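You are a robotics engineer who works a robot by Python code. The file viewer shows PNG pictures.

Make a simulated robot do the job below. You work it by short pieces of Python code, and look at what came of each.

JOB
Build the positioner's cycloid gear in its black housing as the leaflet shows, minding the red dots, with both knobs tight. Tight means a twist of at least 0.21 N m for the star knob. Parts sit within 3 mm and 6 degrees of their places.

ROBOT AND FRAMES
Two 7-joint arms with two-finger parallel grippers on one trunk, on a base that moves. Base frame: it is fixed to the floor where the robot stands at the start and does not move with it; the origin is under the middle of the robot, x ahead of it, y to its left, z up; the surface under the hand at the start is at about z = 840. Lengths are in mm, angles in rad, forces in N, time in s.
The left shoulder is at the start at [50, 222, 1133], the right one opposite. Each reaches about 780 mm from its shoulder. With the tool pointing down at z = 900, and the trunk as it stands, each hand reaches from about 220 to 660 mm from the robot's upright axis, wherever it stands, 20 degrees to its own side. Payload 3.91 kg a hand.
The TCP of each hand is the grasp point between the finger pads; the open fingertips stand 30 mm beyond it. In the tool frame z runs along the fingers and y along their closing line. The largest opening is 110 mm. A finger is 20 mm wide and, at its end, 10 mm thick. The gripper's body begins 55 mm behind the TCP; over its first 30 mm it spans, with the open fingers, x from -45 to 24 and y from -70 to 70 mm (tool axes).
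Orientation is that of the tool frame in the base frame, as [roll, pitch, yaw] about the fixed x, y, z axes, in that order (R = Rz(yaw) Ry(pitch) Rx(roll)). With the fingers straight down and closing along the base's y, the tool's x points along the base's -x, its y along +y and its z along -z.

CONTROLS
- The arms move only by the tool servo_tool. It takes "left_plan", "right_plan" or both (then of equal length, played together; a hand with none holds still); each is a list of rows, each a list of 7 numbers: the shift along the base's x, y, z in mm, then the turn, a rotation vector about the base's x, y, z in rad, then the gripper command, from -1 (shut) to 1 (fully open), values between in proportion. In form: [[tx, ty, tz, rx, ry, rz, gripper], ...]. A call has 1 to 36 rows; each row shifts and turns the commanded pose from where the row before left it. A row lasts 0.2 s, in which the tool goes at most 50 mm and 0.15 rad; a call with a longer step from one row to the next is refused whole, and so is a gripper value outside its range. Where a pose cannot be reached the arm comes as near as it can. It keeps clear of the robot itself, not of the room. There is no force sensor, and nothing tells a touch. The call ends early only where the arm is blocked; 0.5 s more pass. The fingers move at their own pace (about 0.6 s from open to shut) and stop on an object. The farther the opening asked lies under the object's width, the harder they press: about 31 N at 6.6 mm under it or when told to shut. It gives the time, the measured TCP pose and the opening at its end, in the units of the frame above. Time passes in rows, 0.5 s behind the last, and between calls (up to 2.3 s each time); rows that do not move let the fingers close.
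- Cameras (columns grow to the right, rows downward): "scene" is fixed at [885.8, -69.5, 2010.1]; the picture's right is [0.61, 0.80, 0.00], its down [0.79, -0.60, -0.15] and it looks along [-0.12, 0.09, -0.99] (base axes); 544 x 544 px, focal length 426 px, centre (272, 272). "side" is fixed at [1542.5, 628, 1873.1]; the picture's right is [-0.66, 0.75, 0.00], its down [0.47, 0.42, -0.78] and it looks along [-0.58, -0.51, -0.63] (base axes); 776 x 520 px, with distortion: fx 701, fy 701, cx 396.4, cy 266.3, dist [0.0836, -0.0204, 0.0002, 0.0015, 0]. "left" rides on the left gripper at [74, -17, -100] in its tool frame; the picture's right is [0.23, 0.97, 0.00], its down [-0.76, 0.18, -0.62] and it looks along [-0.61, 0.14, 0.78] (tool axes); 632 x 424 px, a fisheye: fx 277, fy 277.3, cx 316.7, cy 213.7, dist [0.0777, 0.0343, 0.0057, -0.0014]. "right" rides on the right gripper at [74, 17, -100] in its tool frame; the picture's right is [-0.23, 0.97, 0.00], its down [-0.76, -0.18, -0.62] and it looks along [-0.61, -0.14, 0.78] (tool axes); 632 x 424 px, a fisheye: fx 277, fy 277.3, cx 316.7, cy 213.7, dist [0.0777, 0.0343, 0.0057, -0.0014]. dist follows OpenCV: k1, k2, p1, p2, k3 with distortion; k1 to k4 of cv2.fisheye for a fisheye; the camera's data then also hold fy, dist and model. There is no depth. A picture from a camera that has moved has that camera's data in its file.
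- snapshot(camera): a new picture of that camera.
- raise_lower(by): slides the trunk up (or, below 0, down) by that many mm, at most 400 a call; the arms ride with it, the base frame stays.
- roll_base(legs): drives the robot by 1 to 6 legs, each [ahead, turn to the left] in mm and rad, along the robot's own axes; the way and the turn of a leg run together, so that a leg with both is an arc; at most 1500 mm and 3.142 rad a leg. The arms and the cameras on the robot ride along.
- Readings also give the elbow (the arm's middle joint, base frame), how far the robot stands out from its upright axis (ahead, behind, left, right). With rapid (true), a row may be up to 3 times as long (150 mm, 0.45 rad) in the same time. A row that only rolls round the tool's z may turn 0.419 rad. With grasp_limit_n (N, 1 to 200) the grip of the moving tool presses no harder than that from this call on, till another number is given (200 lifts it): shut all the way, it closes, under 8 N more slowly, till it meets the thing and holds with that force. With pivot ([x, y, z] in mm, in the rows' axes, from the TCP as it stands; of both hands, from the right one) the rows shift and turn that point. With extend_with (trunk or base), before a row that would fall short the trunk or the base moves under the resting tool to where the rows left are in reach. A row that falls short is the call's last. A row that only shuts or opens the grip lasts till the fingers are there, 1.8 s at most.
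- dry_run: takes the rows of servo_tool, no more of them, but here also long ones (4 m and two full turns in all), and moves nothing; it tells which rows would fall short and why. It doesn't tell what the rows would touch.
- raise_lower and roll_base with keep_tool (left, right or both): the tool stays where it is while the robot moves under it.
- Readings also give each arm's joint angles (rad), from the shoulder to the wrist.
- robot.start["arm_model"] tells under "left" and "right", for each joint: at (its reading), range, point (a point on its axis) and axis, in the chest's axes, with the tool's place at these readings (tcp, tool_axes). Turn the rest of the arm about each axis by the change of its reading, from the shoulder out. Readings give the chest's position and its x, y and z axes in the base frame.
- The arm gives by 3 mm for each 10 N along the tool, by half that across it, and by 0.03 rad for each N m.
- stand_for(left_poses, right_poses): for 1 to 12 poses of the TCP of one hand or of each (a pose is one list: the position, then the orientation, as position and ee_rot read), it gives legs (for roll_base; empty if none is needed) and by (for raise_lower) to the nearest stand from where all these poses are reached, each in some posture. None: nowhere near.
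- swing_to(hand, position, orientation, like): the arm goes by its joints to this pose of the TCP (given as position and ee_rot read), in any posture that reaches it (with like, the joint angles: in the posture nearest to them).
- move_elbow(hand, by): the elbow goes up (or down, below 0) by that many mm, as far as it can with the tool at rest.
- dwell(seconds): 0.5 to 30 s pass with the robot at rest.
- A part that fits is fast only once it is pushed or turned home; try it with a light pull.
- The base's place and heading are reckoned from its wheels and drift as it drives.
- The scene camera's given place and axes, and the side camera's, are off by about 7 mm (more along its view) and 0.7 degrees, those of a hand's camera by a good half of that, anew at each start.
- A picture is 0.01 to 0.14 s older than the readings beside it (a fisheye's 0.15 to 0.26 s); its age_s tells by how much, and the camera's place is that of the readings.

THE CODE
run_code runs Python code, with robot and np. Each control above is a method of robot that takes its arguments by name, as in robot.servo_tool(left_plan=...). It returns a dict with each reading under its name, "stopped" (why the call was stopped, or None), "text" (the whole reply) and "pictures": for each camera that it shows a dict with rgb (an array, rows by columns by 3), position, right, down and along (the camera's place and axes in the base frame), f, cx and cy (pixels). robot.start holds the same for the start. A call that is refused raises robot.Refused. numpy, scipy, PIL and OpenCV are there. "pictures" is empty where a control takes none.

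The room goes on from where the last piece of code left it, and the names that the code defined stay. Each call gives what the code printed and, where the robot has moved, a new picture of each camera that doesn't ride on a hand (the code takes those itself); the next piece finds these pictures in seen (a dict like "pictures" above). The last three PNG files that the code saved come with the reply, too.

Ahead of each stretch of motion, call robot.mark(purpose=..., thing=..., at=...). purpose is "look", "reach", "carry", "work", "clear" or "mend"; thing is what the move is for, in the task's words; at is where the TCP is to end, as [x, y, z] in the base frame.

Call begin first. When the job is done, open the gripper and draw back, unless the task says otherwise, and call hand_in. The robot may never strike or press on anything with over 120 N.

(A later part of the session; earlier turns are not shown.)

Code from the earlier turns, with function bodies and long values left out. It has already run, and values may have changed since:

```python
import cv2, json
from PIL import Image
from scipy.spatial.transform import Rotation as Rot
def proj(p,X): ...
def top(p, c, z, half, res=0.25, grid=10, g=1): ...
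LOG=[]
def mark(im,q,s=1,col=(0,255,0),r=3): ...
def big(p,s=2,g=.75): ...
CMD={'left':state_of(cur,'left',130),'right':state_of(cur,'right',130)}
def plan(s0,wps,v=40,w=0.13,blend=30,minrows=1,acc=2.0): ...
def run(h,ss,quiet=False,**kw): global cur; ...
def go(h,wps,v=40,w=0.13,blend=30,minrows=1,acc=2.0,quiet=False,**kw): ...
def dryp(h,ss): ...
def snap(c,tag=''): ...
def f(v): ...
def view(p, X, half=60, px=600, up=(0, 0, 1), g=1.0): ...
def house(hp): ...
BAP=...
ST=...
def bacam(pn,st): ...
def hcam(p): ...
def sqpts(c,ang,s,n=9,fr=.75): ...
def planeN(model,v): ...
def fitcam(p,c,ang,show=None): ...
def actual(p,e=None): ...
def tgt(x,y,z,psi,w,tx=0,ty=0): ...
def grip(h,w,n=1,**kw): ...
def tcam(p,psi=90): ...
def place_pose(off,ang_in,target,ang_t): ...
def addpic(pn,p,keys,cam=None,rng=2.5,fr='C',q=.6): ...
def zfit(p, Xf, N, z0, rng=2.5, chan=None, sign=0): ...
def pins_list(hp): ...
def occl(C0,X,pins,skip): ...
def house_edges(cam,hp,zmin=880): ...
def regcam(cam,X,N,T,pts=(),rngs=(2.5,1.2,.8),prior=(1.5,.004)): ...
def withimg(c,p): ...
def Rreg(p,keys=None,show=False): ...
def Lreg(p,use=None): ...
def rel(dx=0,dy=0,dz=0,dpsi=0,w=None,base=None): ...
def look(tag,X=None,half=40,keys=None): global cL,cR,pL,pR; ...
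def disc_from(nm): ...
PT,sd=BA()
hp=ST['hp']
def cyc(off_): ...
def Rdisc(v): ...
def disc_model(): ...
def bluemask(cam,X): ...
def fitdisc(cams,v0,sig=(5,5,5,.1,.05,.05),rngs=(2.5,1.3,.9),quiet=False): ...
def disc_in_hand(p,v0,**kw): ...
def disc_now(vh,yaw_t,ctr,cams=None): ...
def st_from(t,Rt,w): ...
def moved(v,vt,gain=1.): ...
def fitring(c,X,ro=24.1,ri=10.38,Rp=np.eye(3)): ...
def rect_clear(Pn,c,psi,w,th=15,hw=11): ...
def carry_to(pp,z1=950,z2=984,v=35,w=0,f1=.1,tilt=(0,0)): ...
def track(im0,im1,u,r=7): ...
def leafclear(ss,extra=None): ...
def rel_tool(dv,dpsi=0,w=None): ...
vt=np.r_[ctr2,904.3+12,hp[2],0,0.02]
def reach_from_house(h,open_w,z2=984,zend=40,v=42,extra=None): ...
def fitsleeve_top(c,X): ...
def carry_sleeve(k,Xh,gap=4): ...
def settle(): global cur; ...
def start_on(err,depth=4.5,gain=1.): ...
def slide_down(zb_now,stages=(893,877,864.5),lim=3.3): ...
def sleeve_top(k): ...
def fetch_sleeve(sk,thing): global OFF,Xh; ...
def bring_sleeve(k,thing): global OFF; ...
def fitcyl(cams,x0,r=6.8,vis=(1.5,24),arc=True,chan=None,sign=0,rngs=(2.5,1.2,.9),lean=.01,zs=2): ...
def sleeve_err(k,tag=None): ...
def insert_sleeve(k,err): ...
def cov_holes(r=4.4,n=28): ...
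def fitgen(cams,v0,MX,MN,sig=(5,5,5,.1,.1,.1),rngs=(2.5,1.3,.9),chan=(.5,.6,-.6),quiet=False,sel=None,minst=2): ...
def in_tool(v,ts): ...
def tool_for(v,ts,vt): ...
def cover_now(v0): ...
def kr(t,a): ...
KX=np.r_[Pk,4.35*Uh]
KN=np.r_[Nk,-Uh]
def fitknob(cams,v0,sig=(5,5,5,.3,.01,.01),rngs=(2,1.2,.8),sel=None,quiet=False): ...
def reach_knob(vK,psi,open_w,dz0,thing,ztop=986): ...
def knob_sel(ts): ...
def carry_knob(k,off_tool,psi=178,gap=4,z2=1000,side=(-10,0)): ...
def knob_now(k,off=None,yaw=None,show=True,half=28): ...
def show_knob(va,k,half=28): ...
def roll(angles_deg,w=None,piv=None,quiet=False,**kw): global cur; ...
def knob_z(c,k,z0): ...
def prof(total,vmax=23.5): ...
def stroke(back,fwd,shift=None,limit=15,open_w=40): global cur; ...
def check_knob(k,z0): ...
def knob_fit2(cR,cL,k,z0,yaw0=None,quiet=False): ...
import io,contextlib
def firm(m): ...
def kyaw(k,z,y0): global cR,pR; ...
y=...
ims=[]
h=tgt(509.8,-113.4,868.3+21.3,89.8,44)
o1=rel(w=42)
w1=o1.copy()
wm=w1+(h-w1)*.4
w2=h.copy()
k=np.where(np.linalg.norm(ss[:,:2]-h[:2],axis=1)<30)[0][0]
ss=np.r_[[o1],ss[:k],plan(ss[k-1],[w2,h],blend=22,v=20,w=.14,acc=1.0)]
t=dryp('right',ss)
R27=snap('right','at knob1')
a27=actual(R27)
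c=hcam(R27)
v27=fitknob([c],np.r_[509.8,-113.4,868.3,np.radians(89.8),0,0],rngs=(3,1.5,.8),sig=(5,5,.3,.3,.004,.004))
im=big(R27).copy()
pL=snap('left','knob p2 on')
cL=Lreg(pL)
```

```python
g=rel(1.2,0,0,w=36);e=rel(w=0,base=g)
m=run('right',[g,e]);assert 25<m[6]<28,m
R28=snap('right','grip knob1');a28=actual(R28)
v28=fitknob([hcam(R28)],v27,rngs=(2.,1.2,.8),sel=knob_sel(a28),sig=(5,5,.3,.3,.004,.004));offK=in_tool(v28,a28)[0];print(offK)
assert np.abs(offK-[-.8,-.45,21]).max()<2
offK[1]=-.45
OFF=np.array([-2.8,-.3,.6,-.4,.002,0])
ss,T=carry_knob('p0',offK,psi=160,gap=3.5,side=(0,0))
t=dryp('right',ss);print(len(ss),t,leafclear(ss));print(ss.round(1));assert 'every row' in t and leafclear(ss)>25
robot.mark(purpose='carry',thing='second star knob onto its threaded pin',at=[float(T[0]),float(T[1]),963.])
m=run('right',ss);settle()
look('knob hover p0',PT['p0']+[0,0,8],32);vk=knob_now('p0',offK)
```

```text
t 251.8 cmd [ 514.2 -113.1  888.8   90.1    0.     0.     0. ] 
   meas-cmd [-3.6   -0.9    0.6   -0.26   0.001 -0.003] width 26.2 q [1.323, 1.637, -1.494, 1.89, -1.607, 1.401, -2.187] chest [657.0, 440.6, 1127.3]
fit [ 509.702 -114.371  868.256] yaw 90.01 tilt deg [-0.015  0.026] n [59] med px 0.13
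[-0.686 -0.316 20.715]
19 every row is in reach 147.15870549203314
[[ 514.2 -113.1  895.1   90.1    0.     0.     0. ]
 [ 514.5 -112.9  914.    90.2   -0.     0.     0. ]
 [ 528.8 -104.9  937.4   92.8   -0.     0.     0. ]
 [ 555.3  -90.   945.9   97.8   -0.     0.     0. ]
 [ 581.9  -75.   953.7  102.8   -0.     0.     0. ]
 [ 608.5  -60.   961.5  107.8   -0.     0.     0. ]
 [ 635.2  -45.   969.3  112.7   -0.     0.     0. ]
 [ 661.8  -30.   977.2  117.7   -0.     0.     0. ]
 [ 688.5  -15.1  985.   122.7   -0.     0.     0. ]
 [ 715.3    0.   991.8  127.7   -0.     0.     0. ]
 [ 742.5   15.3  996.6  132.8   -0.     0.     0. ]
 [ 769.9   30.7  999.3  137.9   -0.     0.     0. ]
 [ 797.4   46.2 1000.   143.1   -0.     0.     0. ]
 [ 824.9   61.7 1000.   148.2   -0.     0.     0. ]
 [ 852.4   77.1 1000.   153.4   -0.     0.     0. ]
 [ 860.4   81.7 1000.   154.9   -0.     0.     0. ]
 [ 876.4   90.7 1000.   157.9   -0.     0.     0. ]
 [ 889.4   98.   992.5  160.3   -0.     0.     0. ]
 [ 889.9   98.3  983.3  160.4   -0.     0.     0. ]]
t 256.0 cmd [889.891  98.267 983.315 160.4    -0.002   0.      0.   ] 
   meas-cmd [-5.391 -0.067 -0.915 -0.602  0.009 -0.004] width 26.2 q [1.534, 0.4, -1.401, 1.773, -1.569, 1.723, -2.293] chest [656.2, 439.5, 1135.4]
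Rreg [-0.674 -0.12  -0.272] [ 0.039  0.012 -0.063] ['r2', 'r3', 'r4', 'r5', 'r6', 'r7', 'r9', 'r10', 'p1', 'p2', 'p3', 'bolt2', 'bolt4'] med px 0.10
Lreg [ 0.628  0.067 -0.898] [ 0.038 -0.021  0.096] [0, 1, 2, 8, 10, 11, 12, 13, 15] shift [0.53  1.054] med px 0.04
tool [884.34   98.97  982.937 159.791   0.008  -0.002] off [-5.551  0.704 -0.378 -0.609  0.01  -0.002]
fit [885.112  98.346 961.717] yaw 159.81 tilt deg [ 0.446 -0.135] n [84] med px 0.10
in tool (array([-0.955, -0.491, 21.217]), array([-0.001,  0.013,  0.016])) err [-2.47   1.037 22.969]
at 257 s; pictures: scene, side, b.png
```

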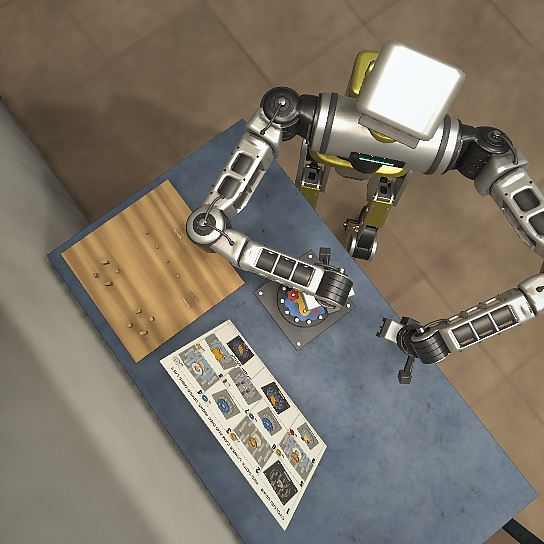

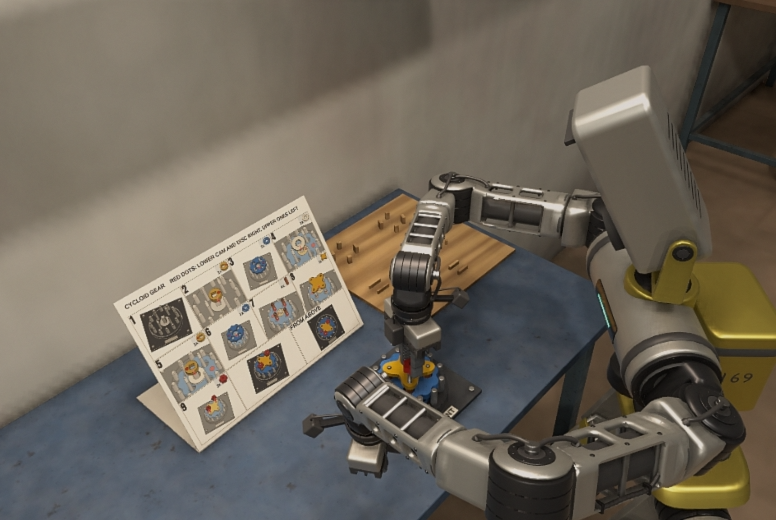

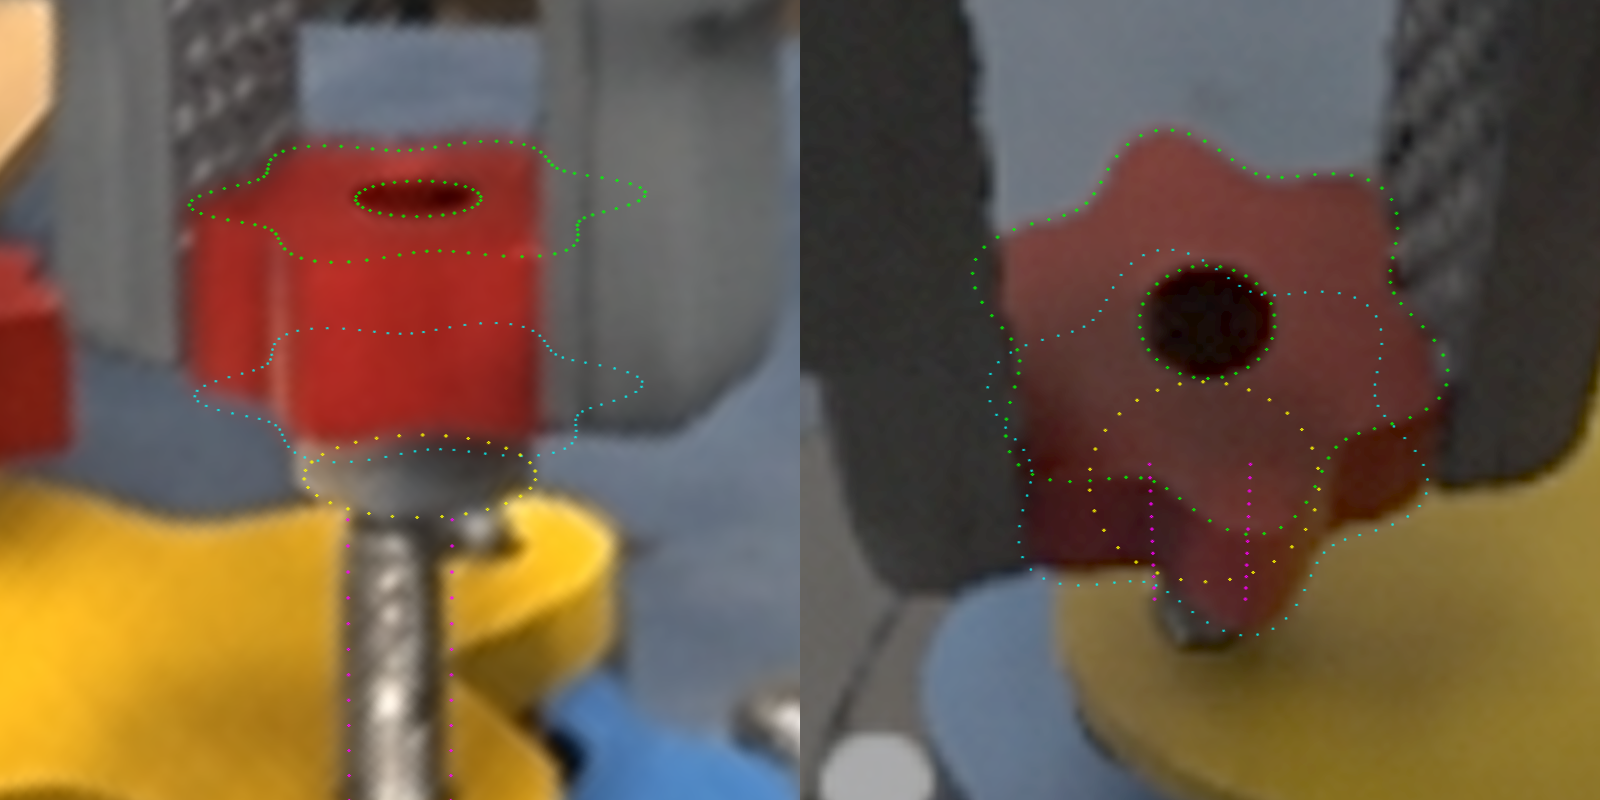

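```python
s1_=rel(2.45,-1.1,0);s1_[4]-=.007
m=run('right',[s1_,s1_,rel(dz=-1.2,base=s1_),rel(dz=-3.7,base=s1_),rel(dz=-7.5,base=s1_)]);lag=m[2]-CMD['right'][2]
if lag<2.5:
    e=rel();e[2]=960.0
    m=go('right',[e],v=5,acc=1)
settle();look('knob stop p0',PT['p0'],32);r_=knob_fit2(cR,cL,'p0',cR['tool'][2]-21);vk=knob_now('p0',offK)
```

```text
t 258.0 cmd [892.341  97.167 975.815 160.4    -0.009   0.      0.   ] 
   meas-cmd [-5.141 -0.867  0.385 -0.545  0.007 -0.001] width 26.2 q [1.525, 0.393, -1.415, 1.763, -1.59, 1.714, -2.3] chest [656.1, 439.7, 1135.4]
t 259.1 cmd [892.341  97.167 960.    160.4    -0.009   0.      0.   ] 
   meas-cmd [-3.941  1.333  4.9   -0.487  0.007  0.002] width 26.2 q [1.504, 0.393, -1.431, 1.763, -1.611, 1.695, -2.302] chest [657.1, 440.6, 1134.4]
Rreg [-0.551 -0.831 -1.602] [ 0.001 -0.009 -0.054] ['r2', 'r3', 'r4', 'r5', 'r6', 'r7', 'r9', 'r10', 'p0', 'p1', 'p2', 'p3', 'bolt2', 'bolt4'] med px 0.12
Lreg [ 0.048  0.38  -0.514] [ 0.026 -0.038  0.038] [0, 1, 2, 9, 10, 11, 12, 13] shift [0.612 0.256] med px 0.04
tool [886.937  97.904 963.508 159.875  -0.002   0.002] off [-5.403  0.737  3.508 -0.525  0.007  0.002]
fit [887.682  97.439 942.299] yaw 158.78 tilt deg [-0.  0.] n [25] med px 0.12
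fit [887.682  97.439 942.365] yaw 161.89 tilt deg [-0.  0.] n [16] med px 0.02
fit [887.364  97.279 942.763] yaw 159.74 tilt deg [1.496 0.132] n [75] med px 0.14
in tool (array([-0.63 , -0.385, 20.746]), array([-1.511, -0.601, -0.131])) err [-0.218 -0.03   4.015]
at 260 s; pictures: scene, side, b.png
```

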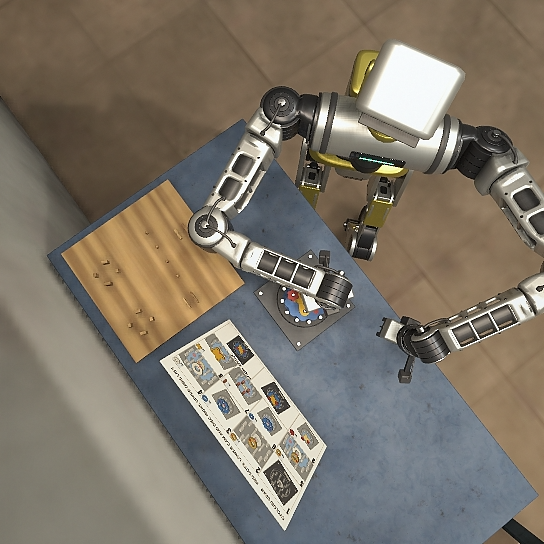

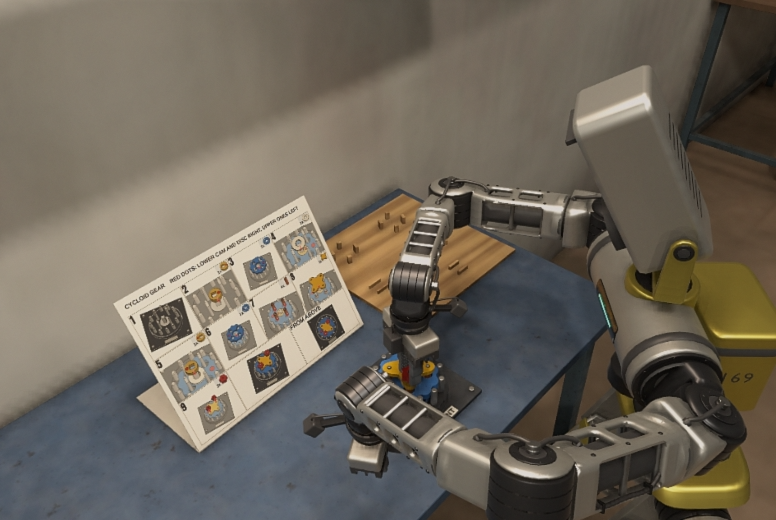

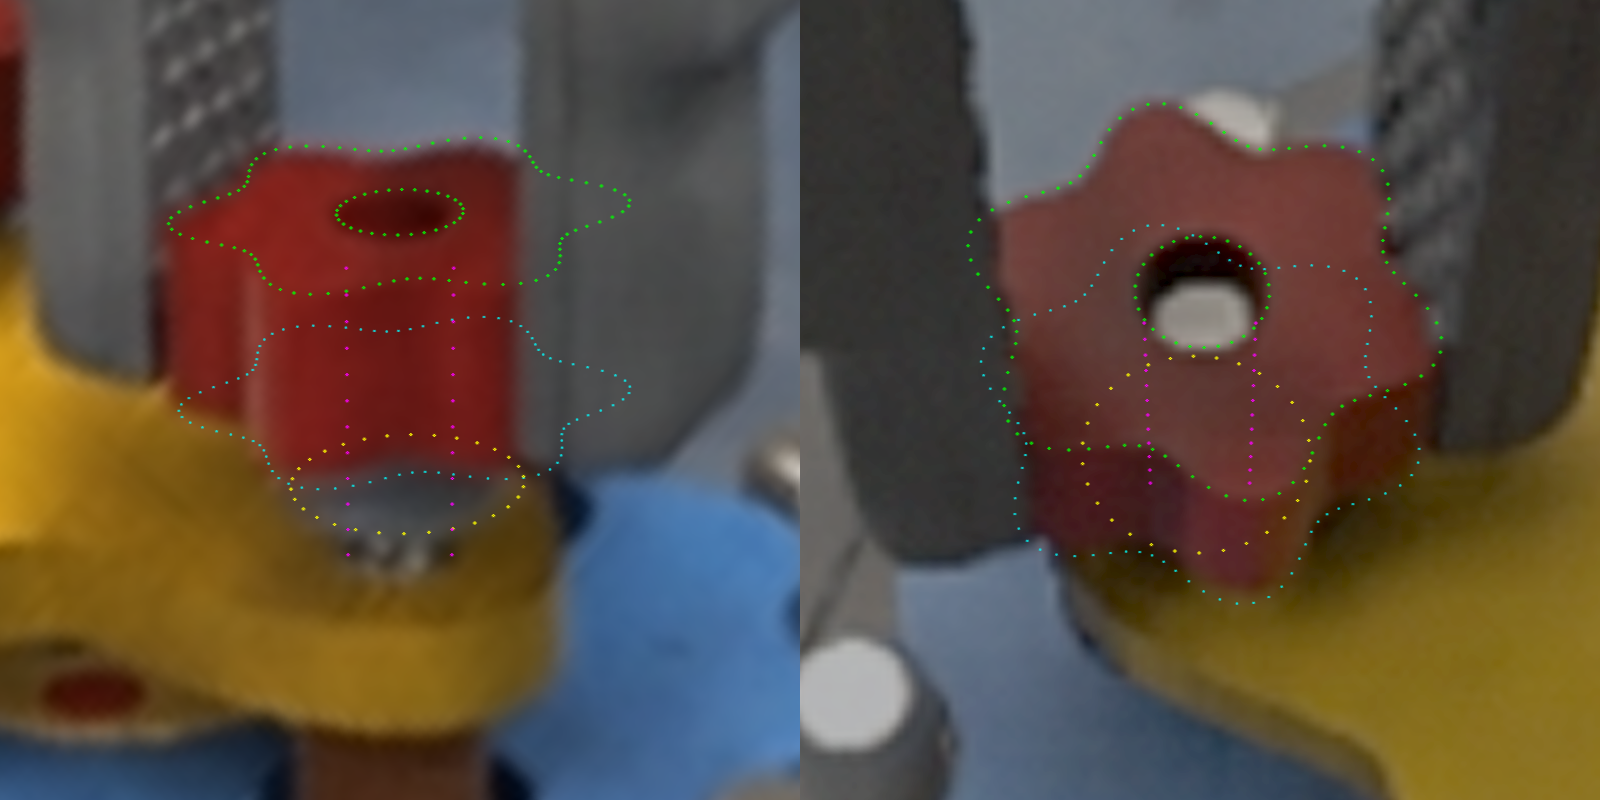

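```python
s=CMD['right'];n=Rot.from_rotvec([s[4],s[5],0]).apply([0,0,1.])
rows=[[0.,0.,0.,*map(float,n*np.radians(a)),-1.] for a in prof(-298)]
print(robot.dry_run(right_plan=rows)['text'])
p=seen['scene'];cS_=withimg(bacam('S',ST),p) if 'S' in BAP else None
im=top(cS_,[960,120],1050,170,.4,grid=20)
for r_c in(107,):
    cv2.circle(im,(int((97.3-120+170)/.4),int((887.6-960+170)/.4)),int(r_c/.4),(255,0,0),1)
Image.fromarray(im).save('a.png')
```

```text
every row is in reach
at 260 s; pictures: scene, side, a.png
```

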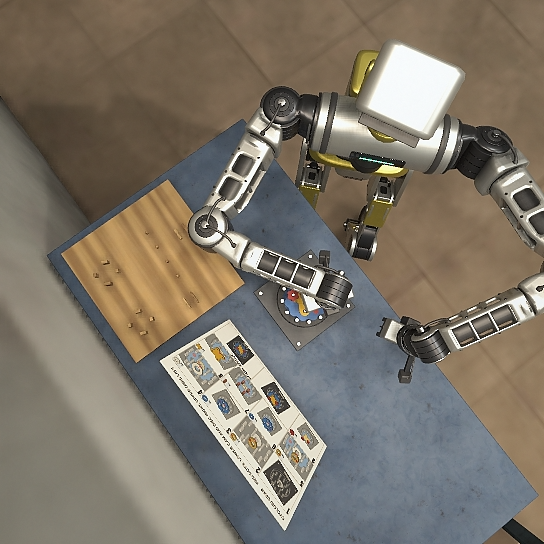

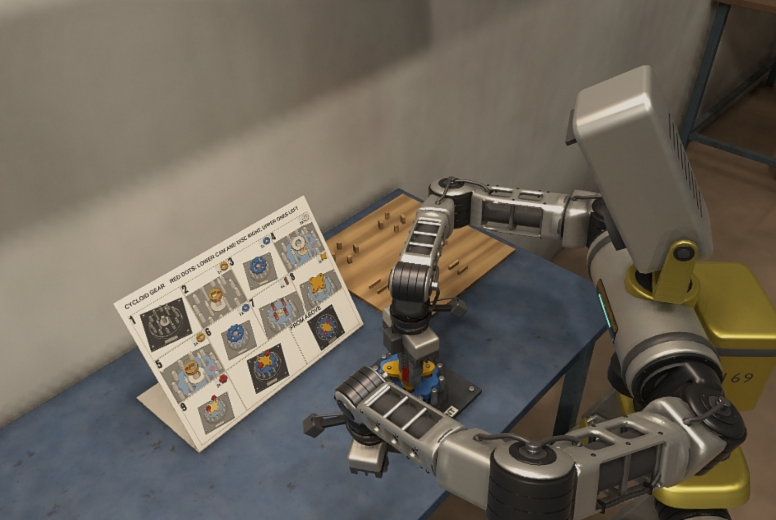

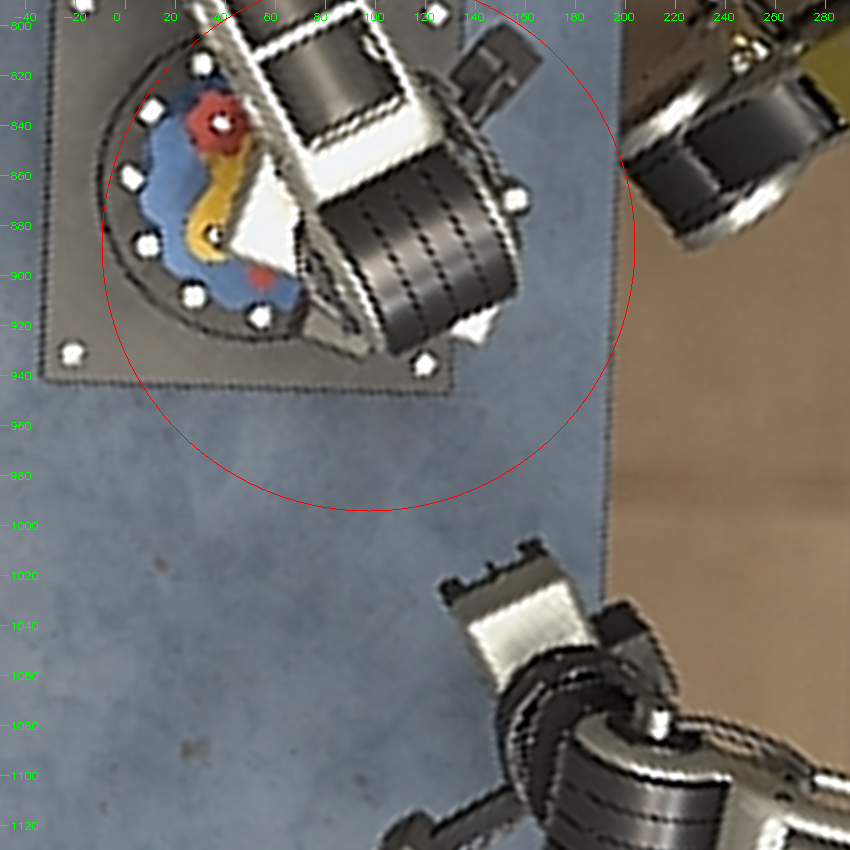

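```python
robot.mark(purpose='work',thing='screw the second star knob down',at=[887.6,97.3,959.])
def kcheck(k,z0):
    global pR,pL,cR,cL
    settle();pR=snap('right','turn '+k);pL=snap('left','turn '+k)
    with contextlib.redirect_stdout(io.StringIO()): cR=Rreg(pR);cL=Lreg(pL)
    r_=knob_fit2(cR,cL,k,z0,quiet=True);ts=cR['tool']
    print('   top z',r_[0][2].round(2),r_[1][2].round(2),'slip',(np.degrees(r_[0][3])-ts[3]).round(1),'in tool',in_tool(r_[0],ts)[0]);return r_
m=roll(prof(-297,21));r_=kcheck('p0',941.3)
zs=(r_[0][2]+r_[1][2])/2;assert 940.7<zs<941.9 and m[6]<27
m=stroke(300,300);r_=kcheck('p0',940.3);show_knob(r_[0],'p0')
```

```text
t 263.2 psi -136.6 meas [888.   98.2 962.3] meas-cmd [-4.341  1.033  2.3   -0.108  0.008  0.002] width 26.2 q [1.461, 0.384, -1.379, 1.759, -1.642, 1.74, 2.871]
   top z 941.23 941.44 slip -0.3 in tool [-1.157 -0.401 21.369]
31 t 271.5 psi -136.6 meas [887.5  98.4 959.6] meas-cmd [-4.841  1.233 -0.4   -0.337  0.008  0.002] width 26.3 q [1.475, 0.387, -1.401, 1.763, -1.634, 1.719, 2.88]
   top z 940.15 940.44 slip -0.5 in tool [ 0.018 -0.431 18.916]
at 272 s; pictures: scene, side, b.png
```

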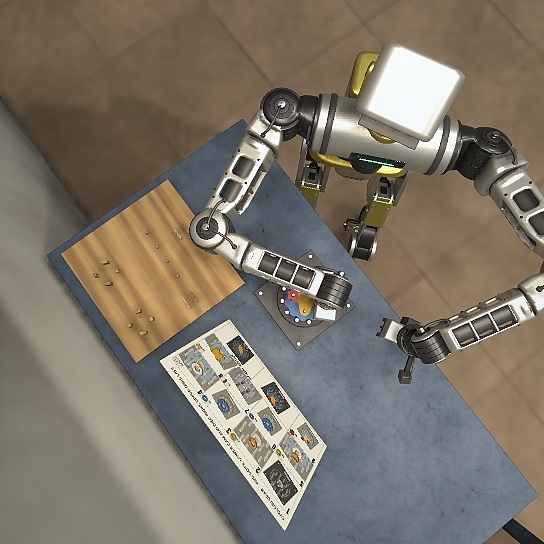

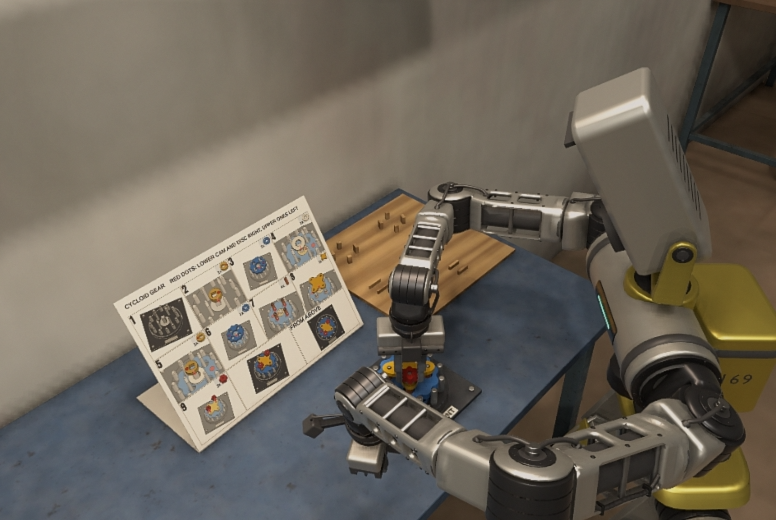

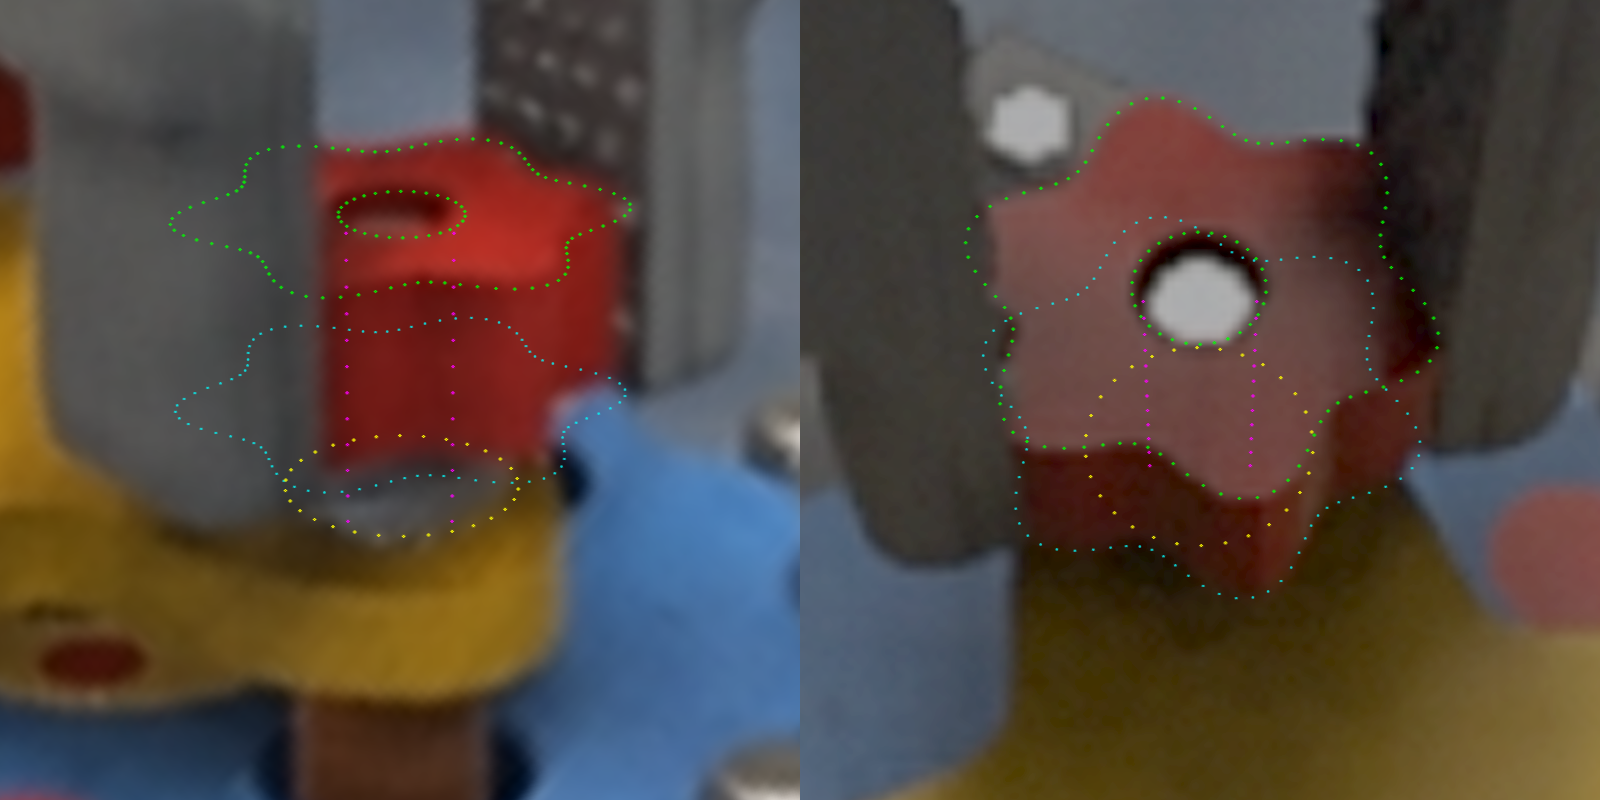

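```python
m=stroke(300,300);r_=kcheck('p0',939.3);assert m[6]<27 and r_[0][2]>938.7
m=stroke(300,300,shift=np.r_[0,0,-1.]);r_=kcheck('p0',938.2);assert m[6]<27 and r_[0][2]>937.6
m=stroke(300,245,limit=24);r_=kcheck('p0',937.4);show_knob(r_[0],'p0')
```

```text
31 t 279.4 psi -136.6 meas [887.5  98.4 959.5] meas-cmd [-4.841  1.233 -0.5   -0.394  0.007  0.004] width 26.7 q [1.463, 0.386, -1.4, 1.761, -1.644, 1.721, 2.88]
   top z 939.23 939.32 slip -0.8 in tool [-0.046 -0.414 19.679]
32 t 287.8 psi -136.6 meas [887.8  99.5 957. ] meas-cmd [-4.541  2.333 -2.    -0.624  0.01   0.005] width 26.2 q [1.484, 0.384, -1.408, 1.759, -1.625, 1.717, 2.883]
   top z 938.28 938.32 slip -0.7 in tool [ 0.271 -0.4   19.428]
29 t 295.8 psi -81.6 meas [887.9  99.9 957.2] meas-cmd [-4.441  2.733 -1.8   -0.39   0.012  0.005] width 26.1 q [1.47, 0.387, -1.41, 1.761, -1.634, 1.714, 1.92]
   top z 937.31 937.8 slip 1.1 in tool [ 0.587 -0.752 20.726]
at 296 s; pictures: scene, side, b.png
```

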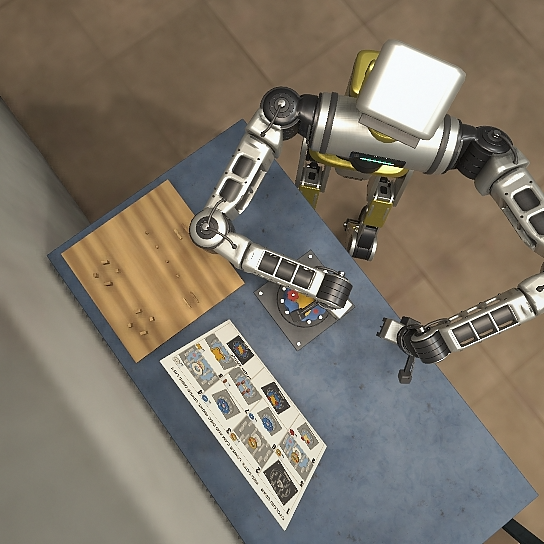

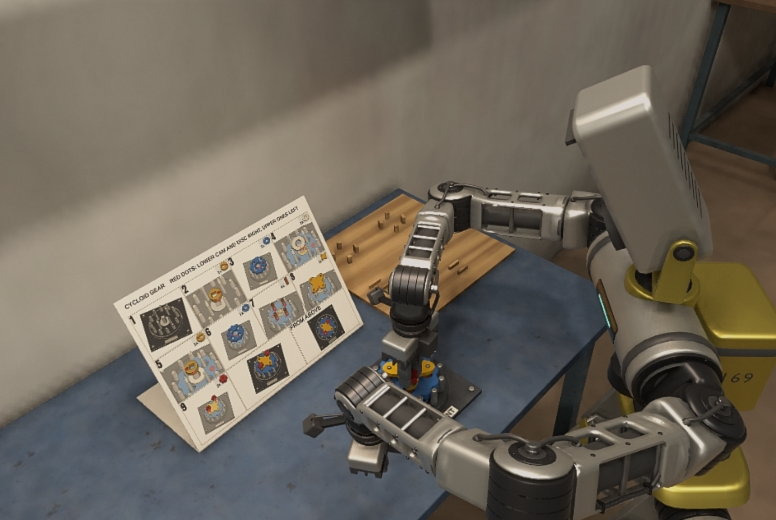

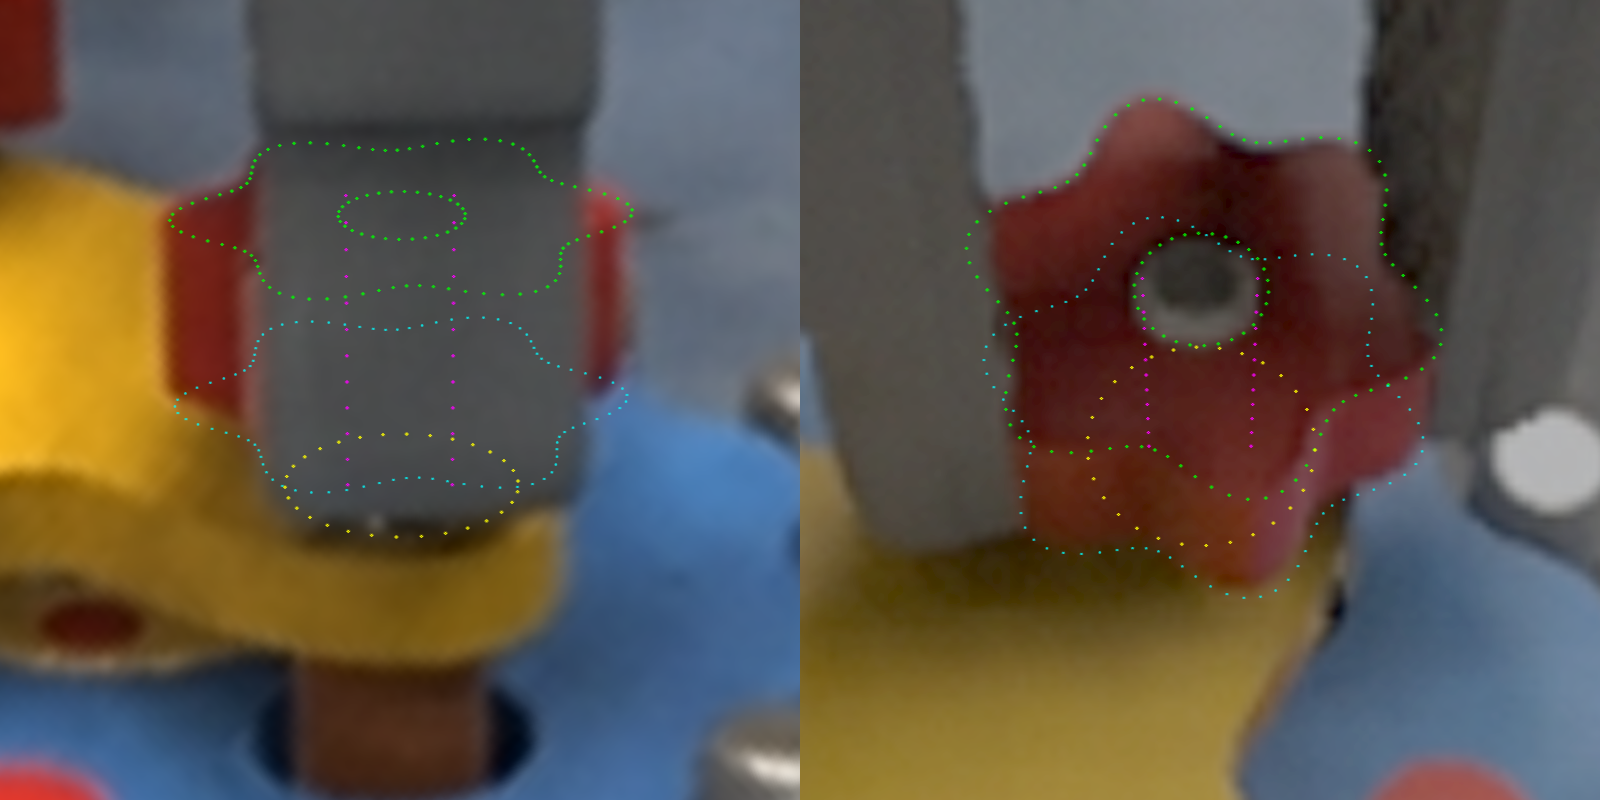

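```python
robot.mark(purpose='work',thing='tighten the second star knob',at=[887.6,97.3,958.])
y=-81
for i in range(8):
    st_=10 if i<2 else 6
    m=roll([-st_/2,-st_/2]);y=kyaw('p0',937.3,CMD['right'][3]+1)
    if m[6]>26.8 or m[3]-CMD['right'][3]>.85 or CMD['right'][3]<-133:break
```

```text
t 297.0 psi -91.6 meas [888.2  99.9 957.2] meas-cmd [-4.141  2.733 -1.8   -0.245  0.012  0.006] width 26.1 q [1.466, 0.386, -1.405, 1.759, -1.637, 1.716, 2.091]
   knob yaw -98.09 z 938.87 tool -91.56 cmd -91.60
t 297.9 psi -101.6 meas [888.4  99.8 957.2] meas-cmd [-3.941  2.633 -1.8    0.129  0.011  0.007] width 26.1 q [1.463, 0.386, -1.401, 1.759, -1.639, 1.719, 2.258]
   knob yaw -100.74 z 936.98 tool -101.23 cmd -101.60
t 298.6 psi -107.6 meas [887.   99.4 958.7] meas-cmd [-5.341  2.233 -0.3    0.285  0.01   0.004] width 26.1 q [1.461, 0.386, -1.4, 1.761, -1.642, 1.721, 2.361]
   knob yaw -105.58 z 937.02 tool -106.20 cmd -107.60
t 299.2 psi -113.6 meas [887.   99.4 958.7] meas-cmd [-5.341  2.233 -0.3    0.727  0.008  0.004] width 26.3 q [1.459, 0.384, -1.398, 1.763, -1.646, 1.723, 2.459]
   knob yaw -109.57 z 937.08 tool -110.48 cmd -113.60
t 299.9 psi -119.6 meas [888.1  99.5 958.7] meas-cmd [-4.241  2.333 -0.3    0.654  0.005  0.005] width 26.9 q [1.457, 0.384, -1.395, 1.763, -1.649, 1.728, 2.566]
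   knob yaw -114.60 z 937.04 tool -117.70 cmd -119.60
at 300 s; pictures: scene, side
```

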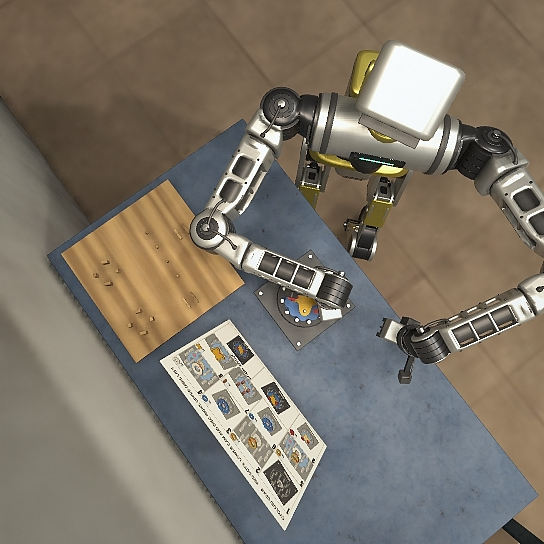

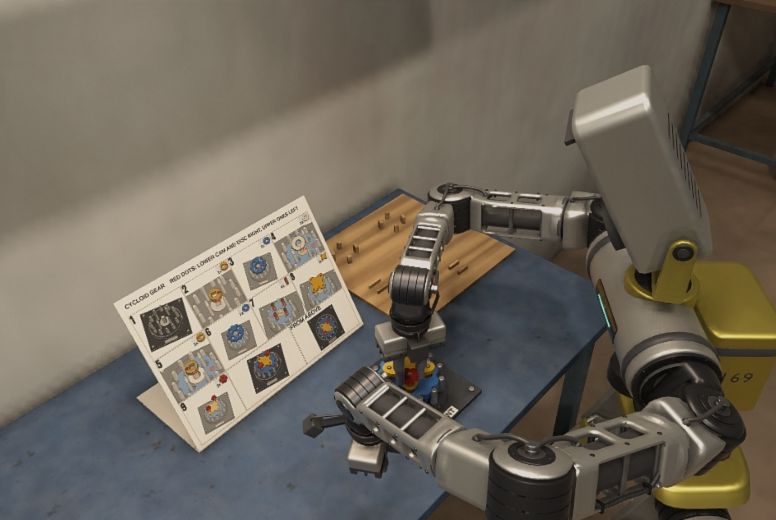

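```python
y=kyaw('p0',937.1,-115)
a=CMD['right'].copy();o1=rel(w=46)
w1=o1.copy();w1[2]=1005;w1[4:6]=0
h=w1.copy();h[:4]=[770,165,1060,-65];h[6]=110
ss=np.r_[[o1],plan(o1,[w1,h],blend=14,v=30,w=.13,acc=2)]
t=dryp('right',ss);print(len(ss),t,leafclear(ss));print(ss.round(1));assert 'every row' in t and leafclear(ss)>25
robot.mark(purpose='clear',thing='second star knob',at=[767.,165.,1060.])
run('right',ss,grasp_limit_n=200);settle()
pR=snap('right','final');pL=snap('left','final');cL=Lreg(pL)
im1,_=view(cL,[hp[0],hp[1],900],75,800);im2,_=view(hcam(pR),[hp[0],hp[1],900],95,800,g=.7)
Image.fromarray(np.hstack([im1,im2])).save('b.png')
```

```text
knob yaw -114.37 z 937.08 tool -117.70 cmd -119.60
12 every row is in reach 201.8190339234878
[[ 892.3   97.2  959.  -119.6   -0.     0.    46. ]
 [ 892.3   97.2  966.2 -119.6   -0.     0.    46. ]
 [ 892.3   97.2  987.8 -119.6   -0.     0.    46. ]
 [ 882.2  102.8 1009.5 -115.1   -0.     0.    51.3]
 [ 866.2  111.7 1016.8 -107.9    0.     0.    59.7]
 [ 850.1  120.6 1024.  -100.8    0.     0.    68.1]
 [ 834.1  129.5 1031.2  -93.6    0.     0.    76.5]
 [ 818.1  138.3 1038.4  -86.5    0.     0.    84.8]
 [ 802.1  147.2 1045.6  -79.3    0.     0.    93.2]
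 [ 786.   156.1 1052.8  -72.2    0.     0.   101.6]
 [ 774.   162.8 1058.2  -66.8    0.     0.   107.9]
 [ 770.   165.  1060.   -65.     0.     0.   110. ]]
t 302.9 cmd [ 770.  165. 1060.  -65.    0.    0.  110.] 
   meas-cmd [-3.9    0.1   -0.2   -0.203 -0.002  0.003] width 107.4 q [1.775, 0.599, -1.306, 2.248, -1.196, 1.754, 1.969] chest [656.8, 439.5, 1133.6]
Lreg [ 0.803  0.599 -1.252] [-0.057  0.037  0.12 ] [0, 1, 2, 8, 9, 10, 11, 12, 13] shift [0.838 1.034] med px 0.06
at 303 s; pictures: scene, side, b.png
```

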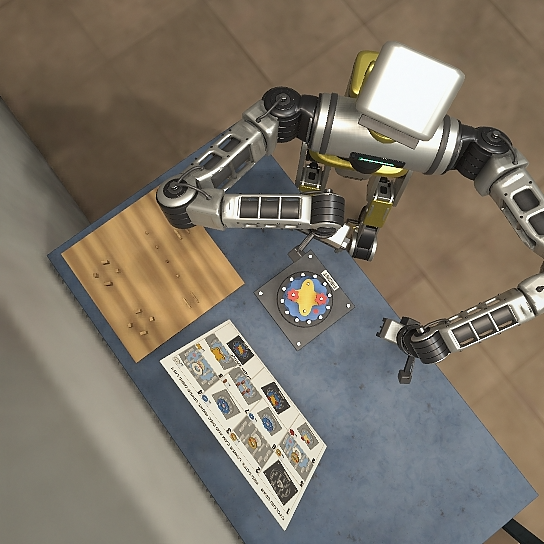

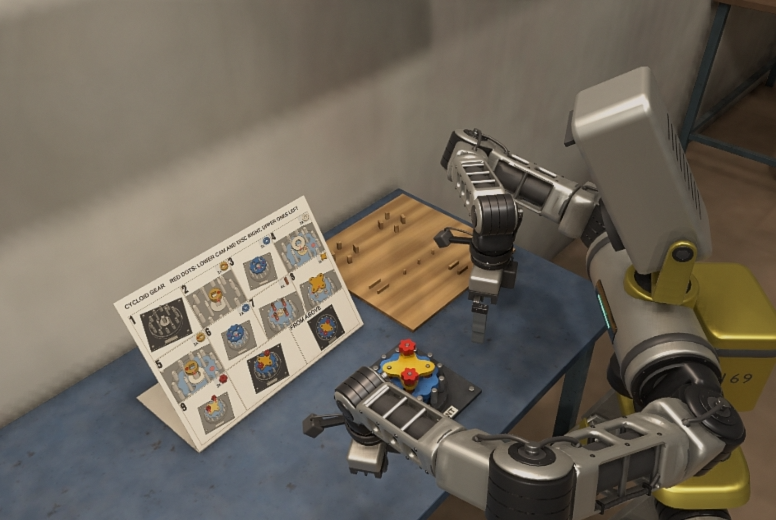

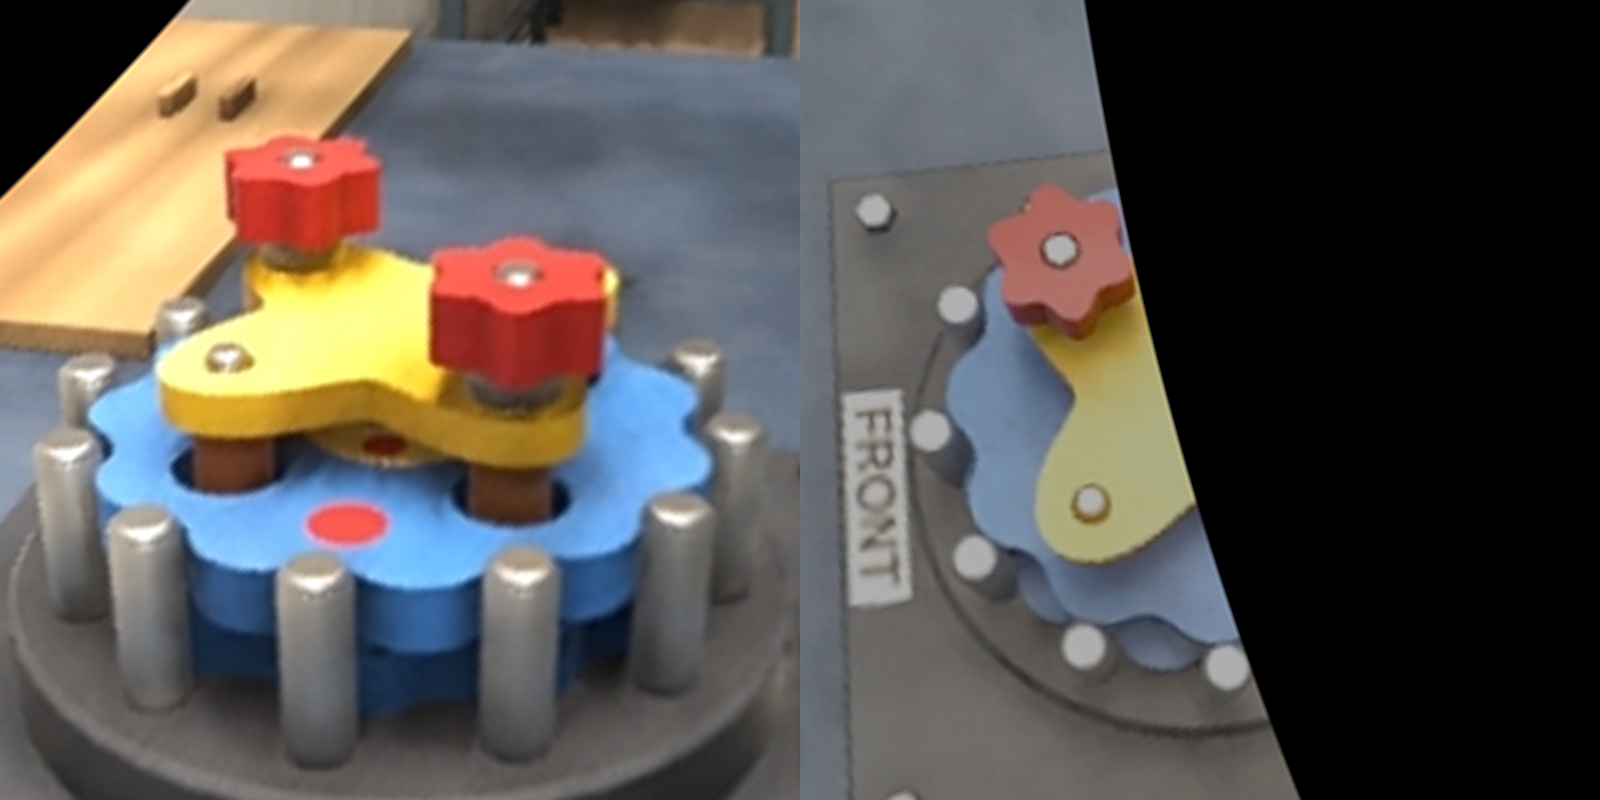

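```python
cR=Rreg(pR)
def sel(c,X,N):
    dv=X-c['position'];return np.sum(dv[:,:2]*N[:,:2],1)/np.linalg.norm(dv[:,:2],axis=1)>.3
for k,y0 in(('p0',-114.4),('p2',-93.7)):
    v=fitgen([cL]+([cR] if k=='p0' else []),np.r_[PT[k][:2],937.2,np.radians(y0),0,0],KX[:90],KN[:90],sig=(.2,.2,3,.3,1e-4,1e-4),rngs=(1.5,1.,.8),chan=(-1,1.6,.3),sel=sel)
print(fitdisc([cL,cR],np.r_[vt]) if False else '')
a=CMD['left'].copy();h=a.copy();h[:3]+=[10,75,90];h[4:6]*=.3;h[6]=110
ss=plan(a,[h],v=30,acc=2);t=dryp('left',ss);print(len(ss),t);assert 'every row' in t
robot.mark(purpose='clear',thing='cycloid gear',at=[float(x) for x in h[:3]])
run('left',ss);
```

```text
Rreg [ 0.247 -0.932 -0.092] [-0.161  0.008  0.02 ] ['r2', 'r3', 'r4', 'r5', 'r6', 'p0', 'p1', 'bolt1', 'bolt2'] med px 0.06
fit [887.641  97.221 937.211] yaw -115.34 tilt deg [-0. -0.] n [39, 37] med px 0.06
fit [835.636  48.726 937.2  ] yaw -94.54 tilt deg [ 0. -0.] n [34] med px 0.03

6 every row is in reach
t 305.0 cmd [1069.495  251.597 1037.945  297.14    -0.011    0.058  110.   ] 
   meas-cmd [-2.595  0.303 -0.345  0.202 -0.002 -0.001] width 109.9 q [2.262, 0.794, -2.128, 1.892, -1.08, 1.386, 0.698] chest [656.8, 439.5, 1133.6]
at 305 s; pictures: scene, side
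```

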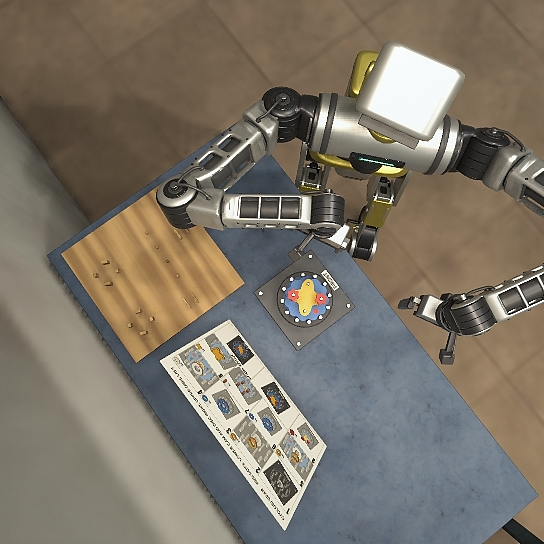

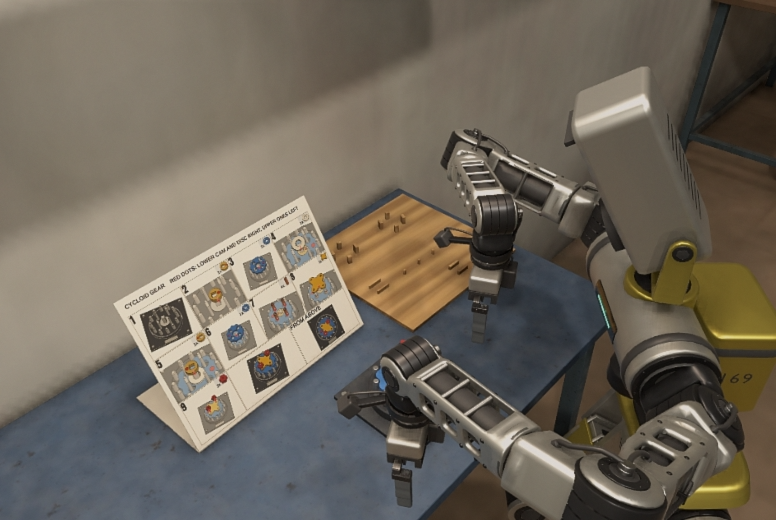

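Request:
hand_in()

```text
Handed in.
```

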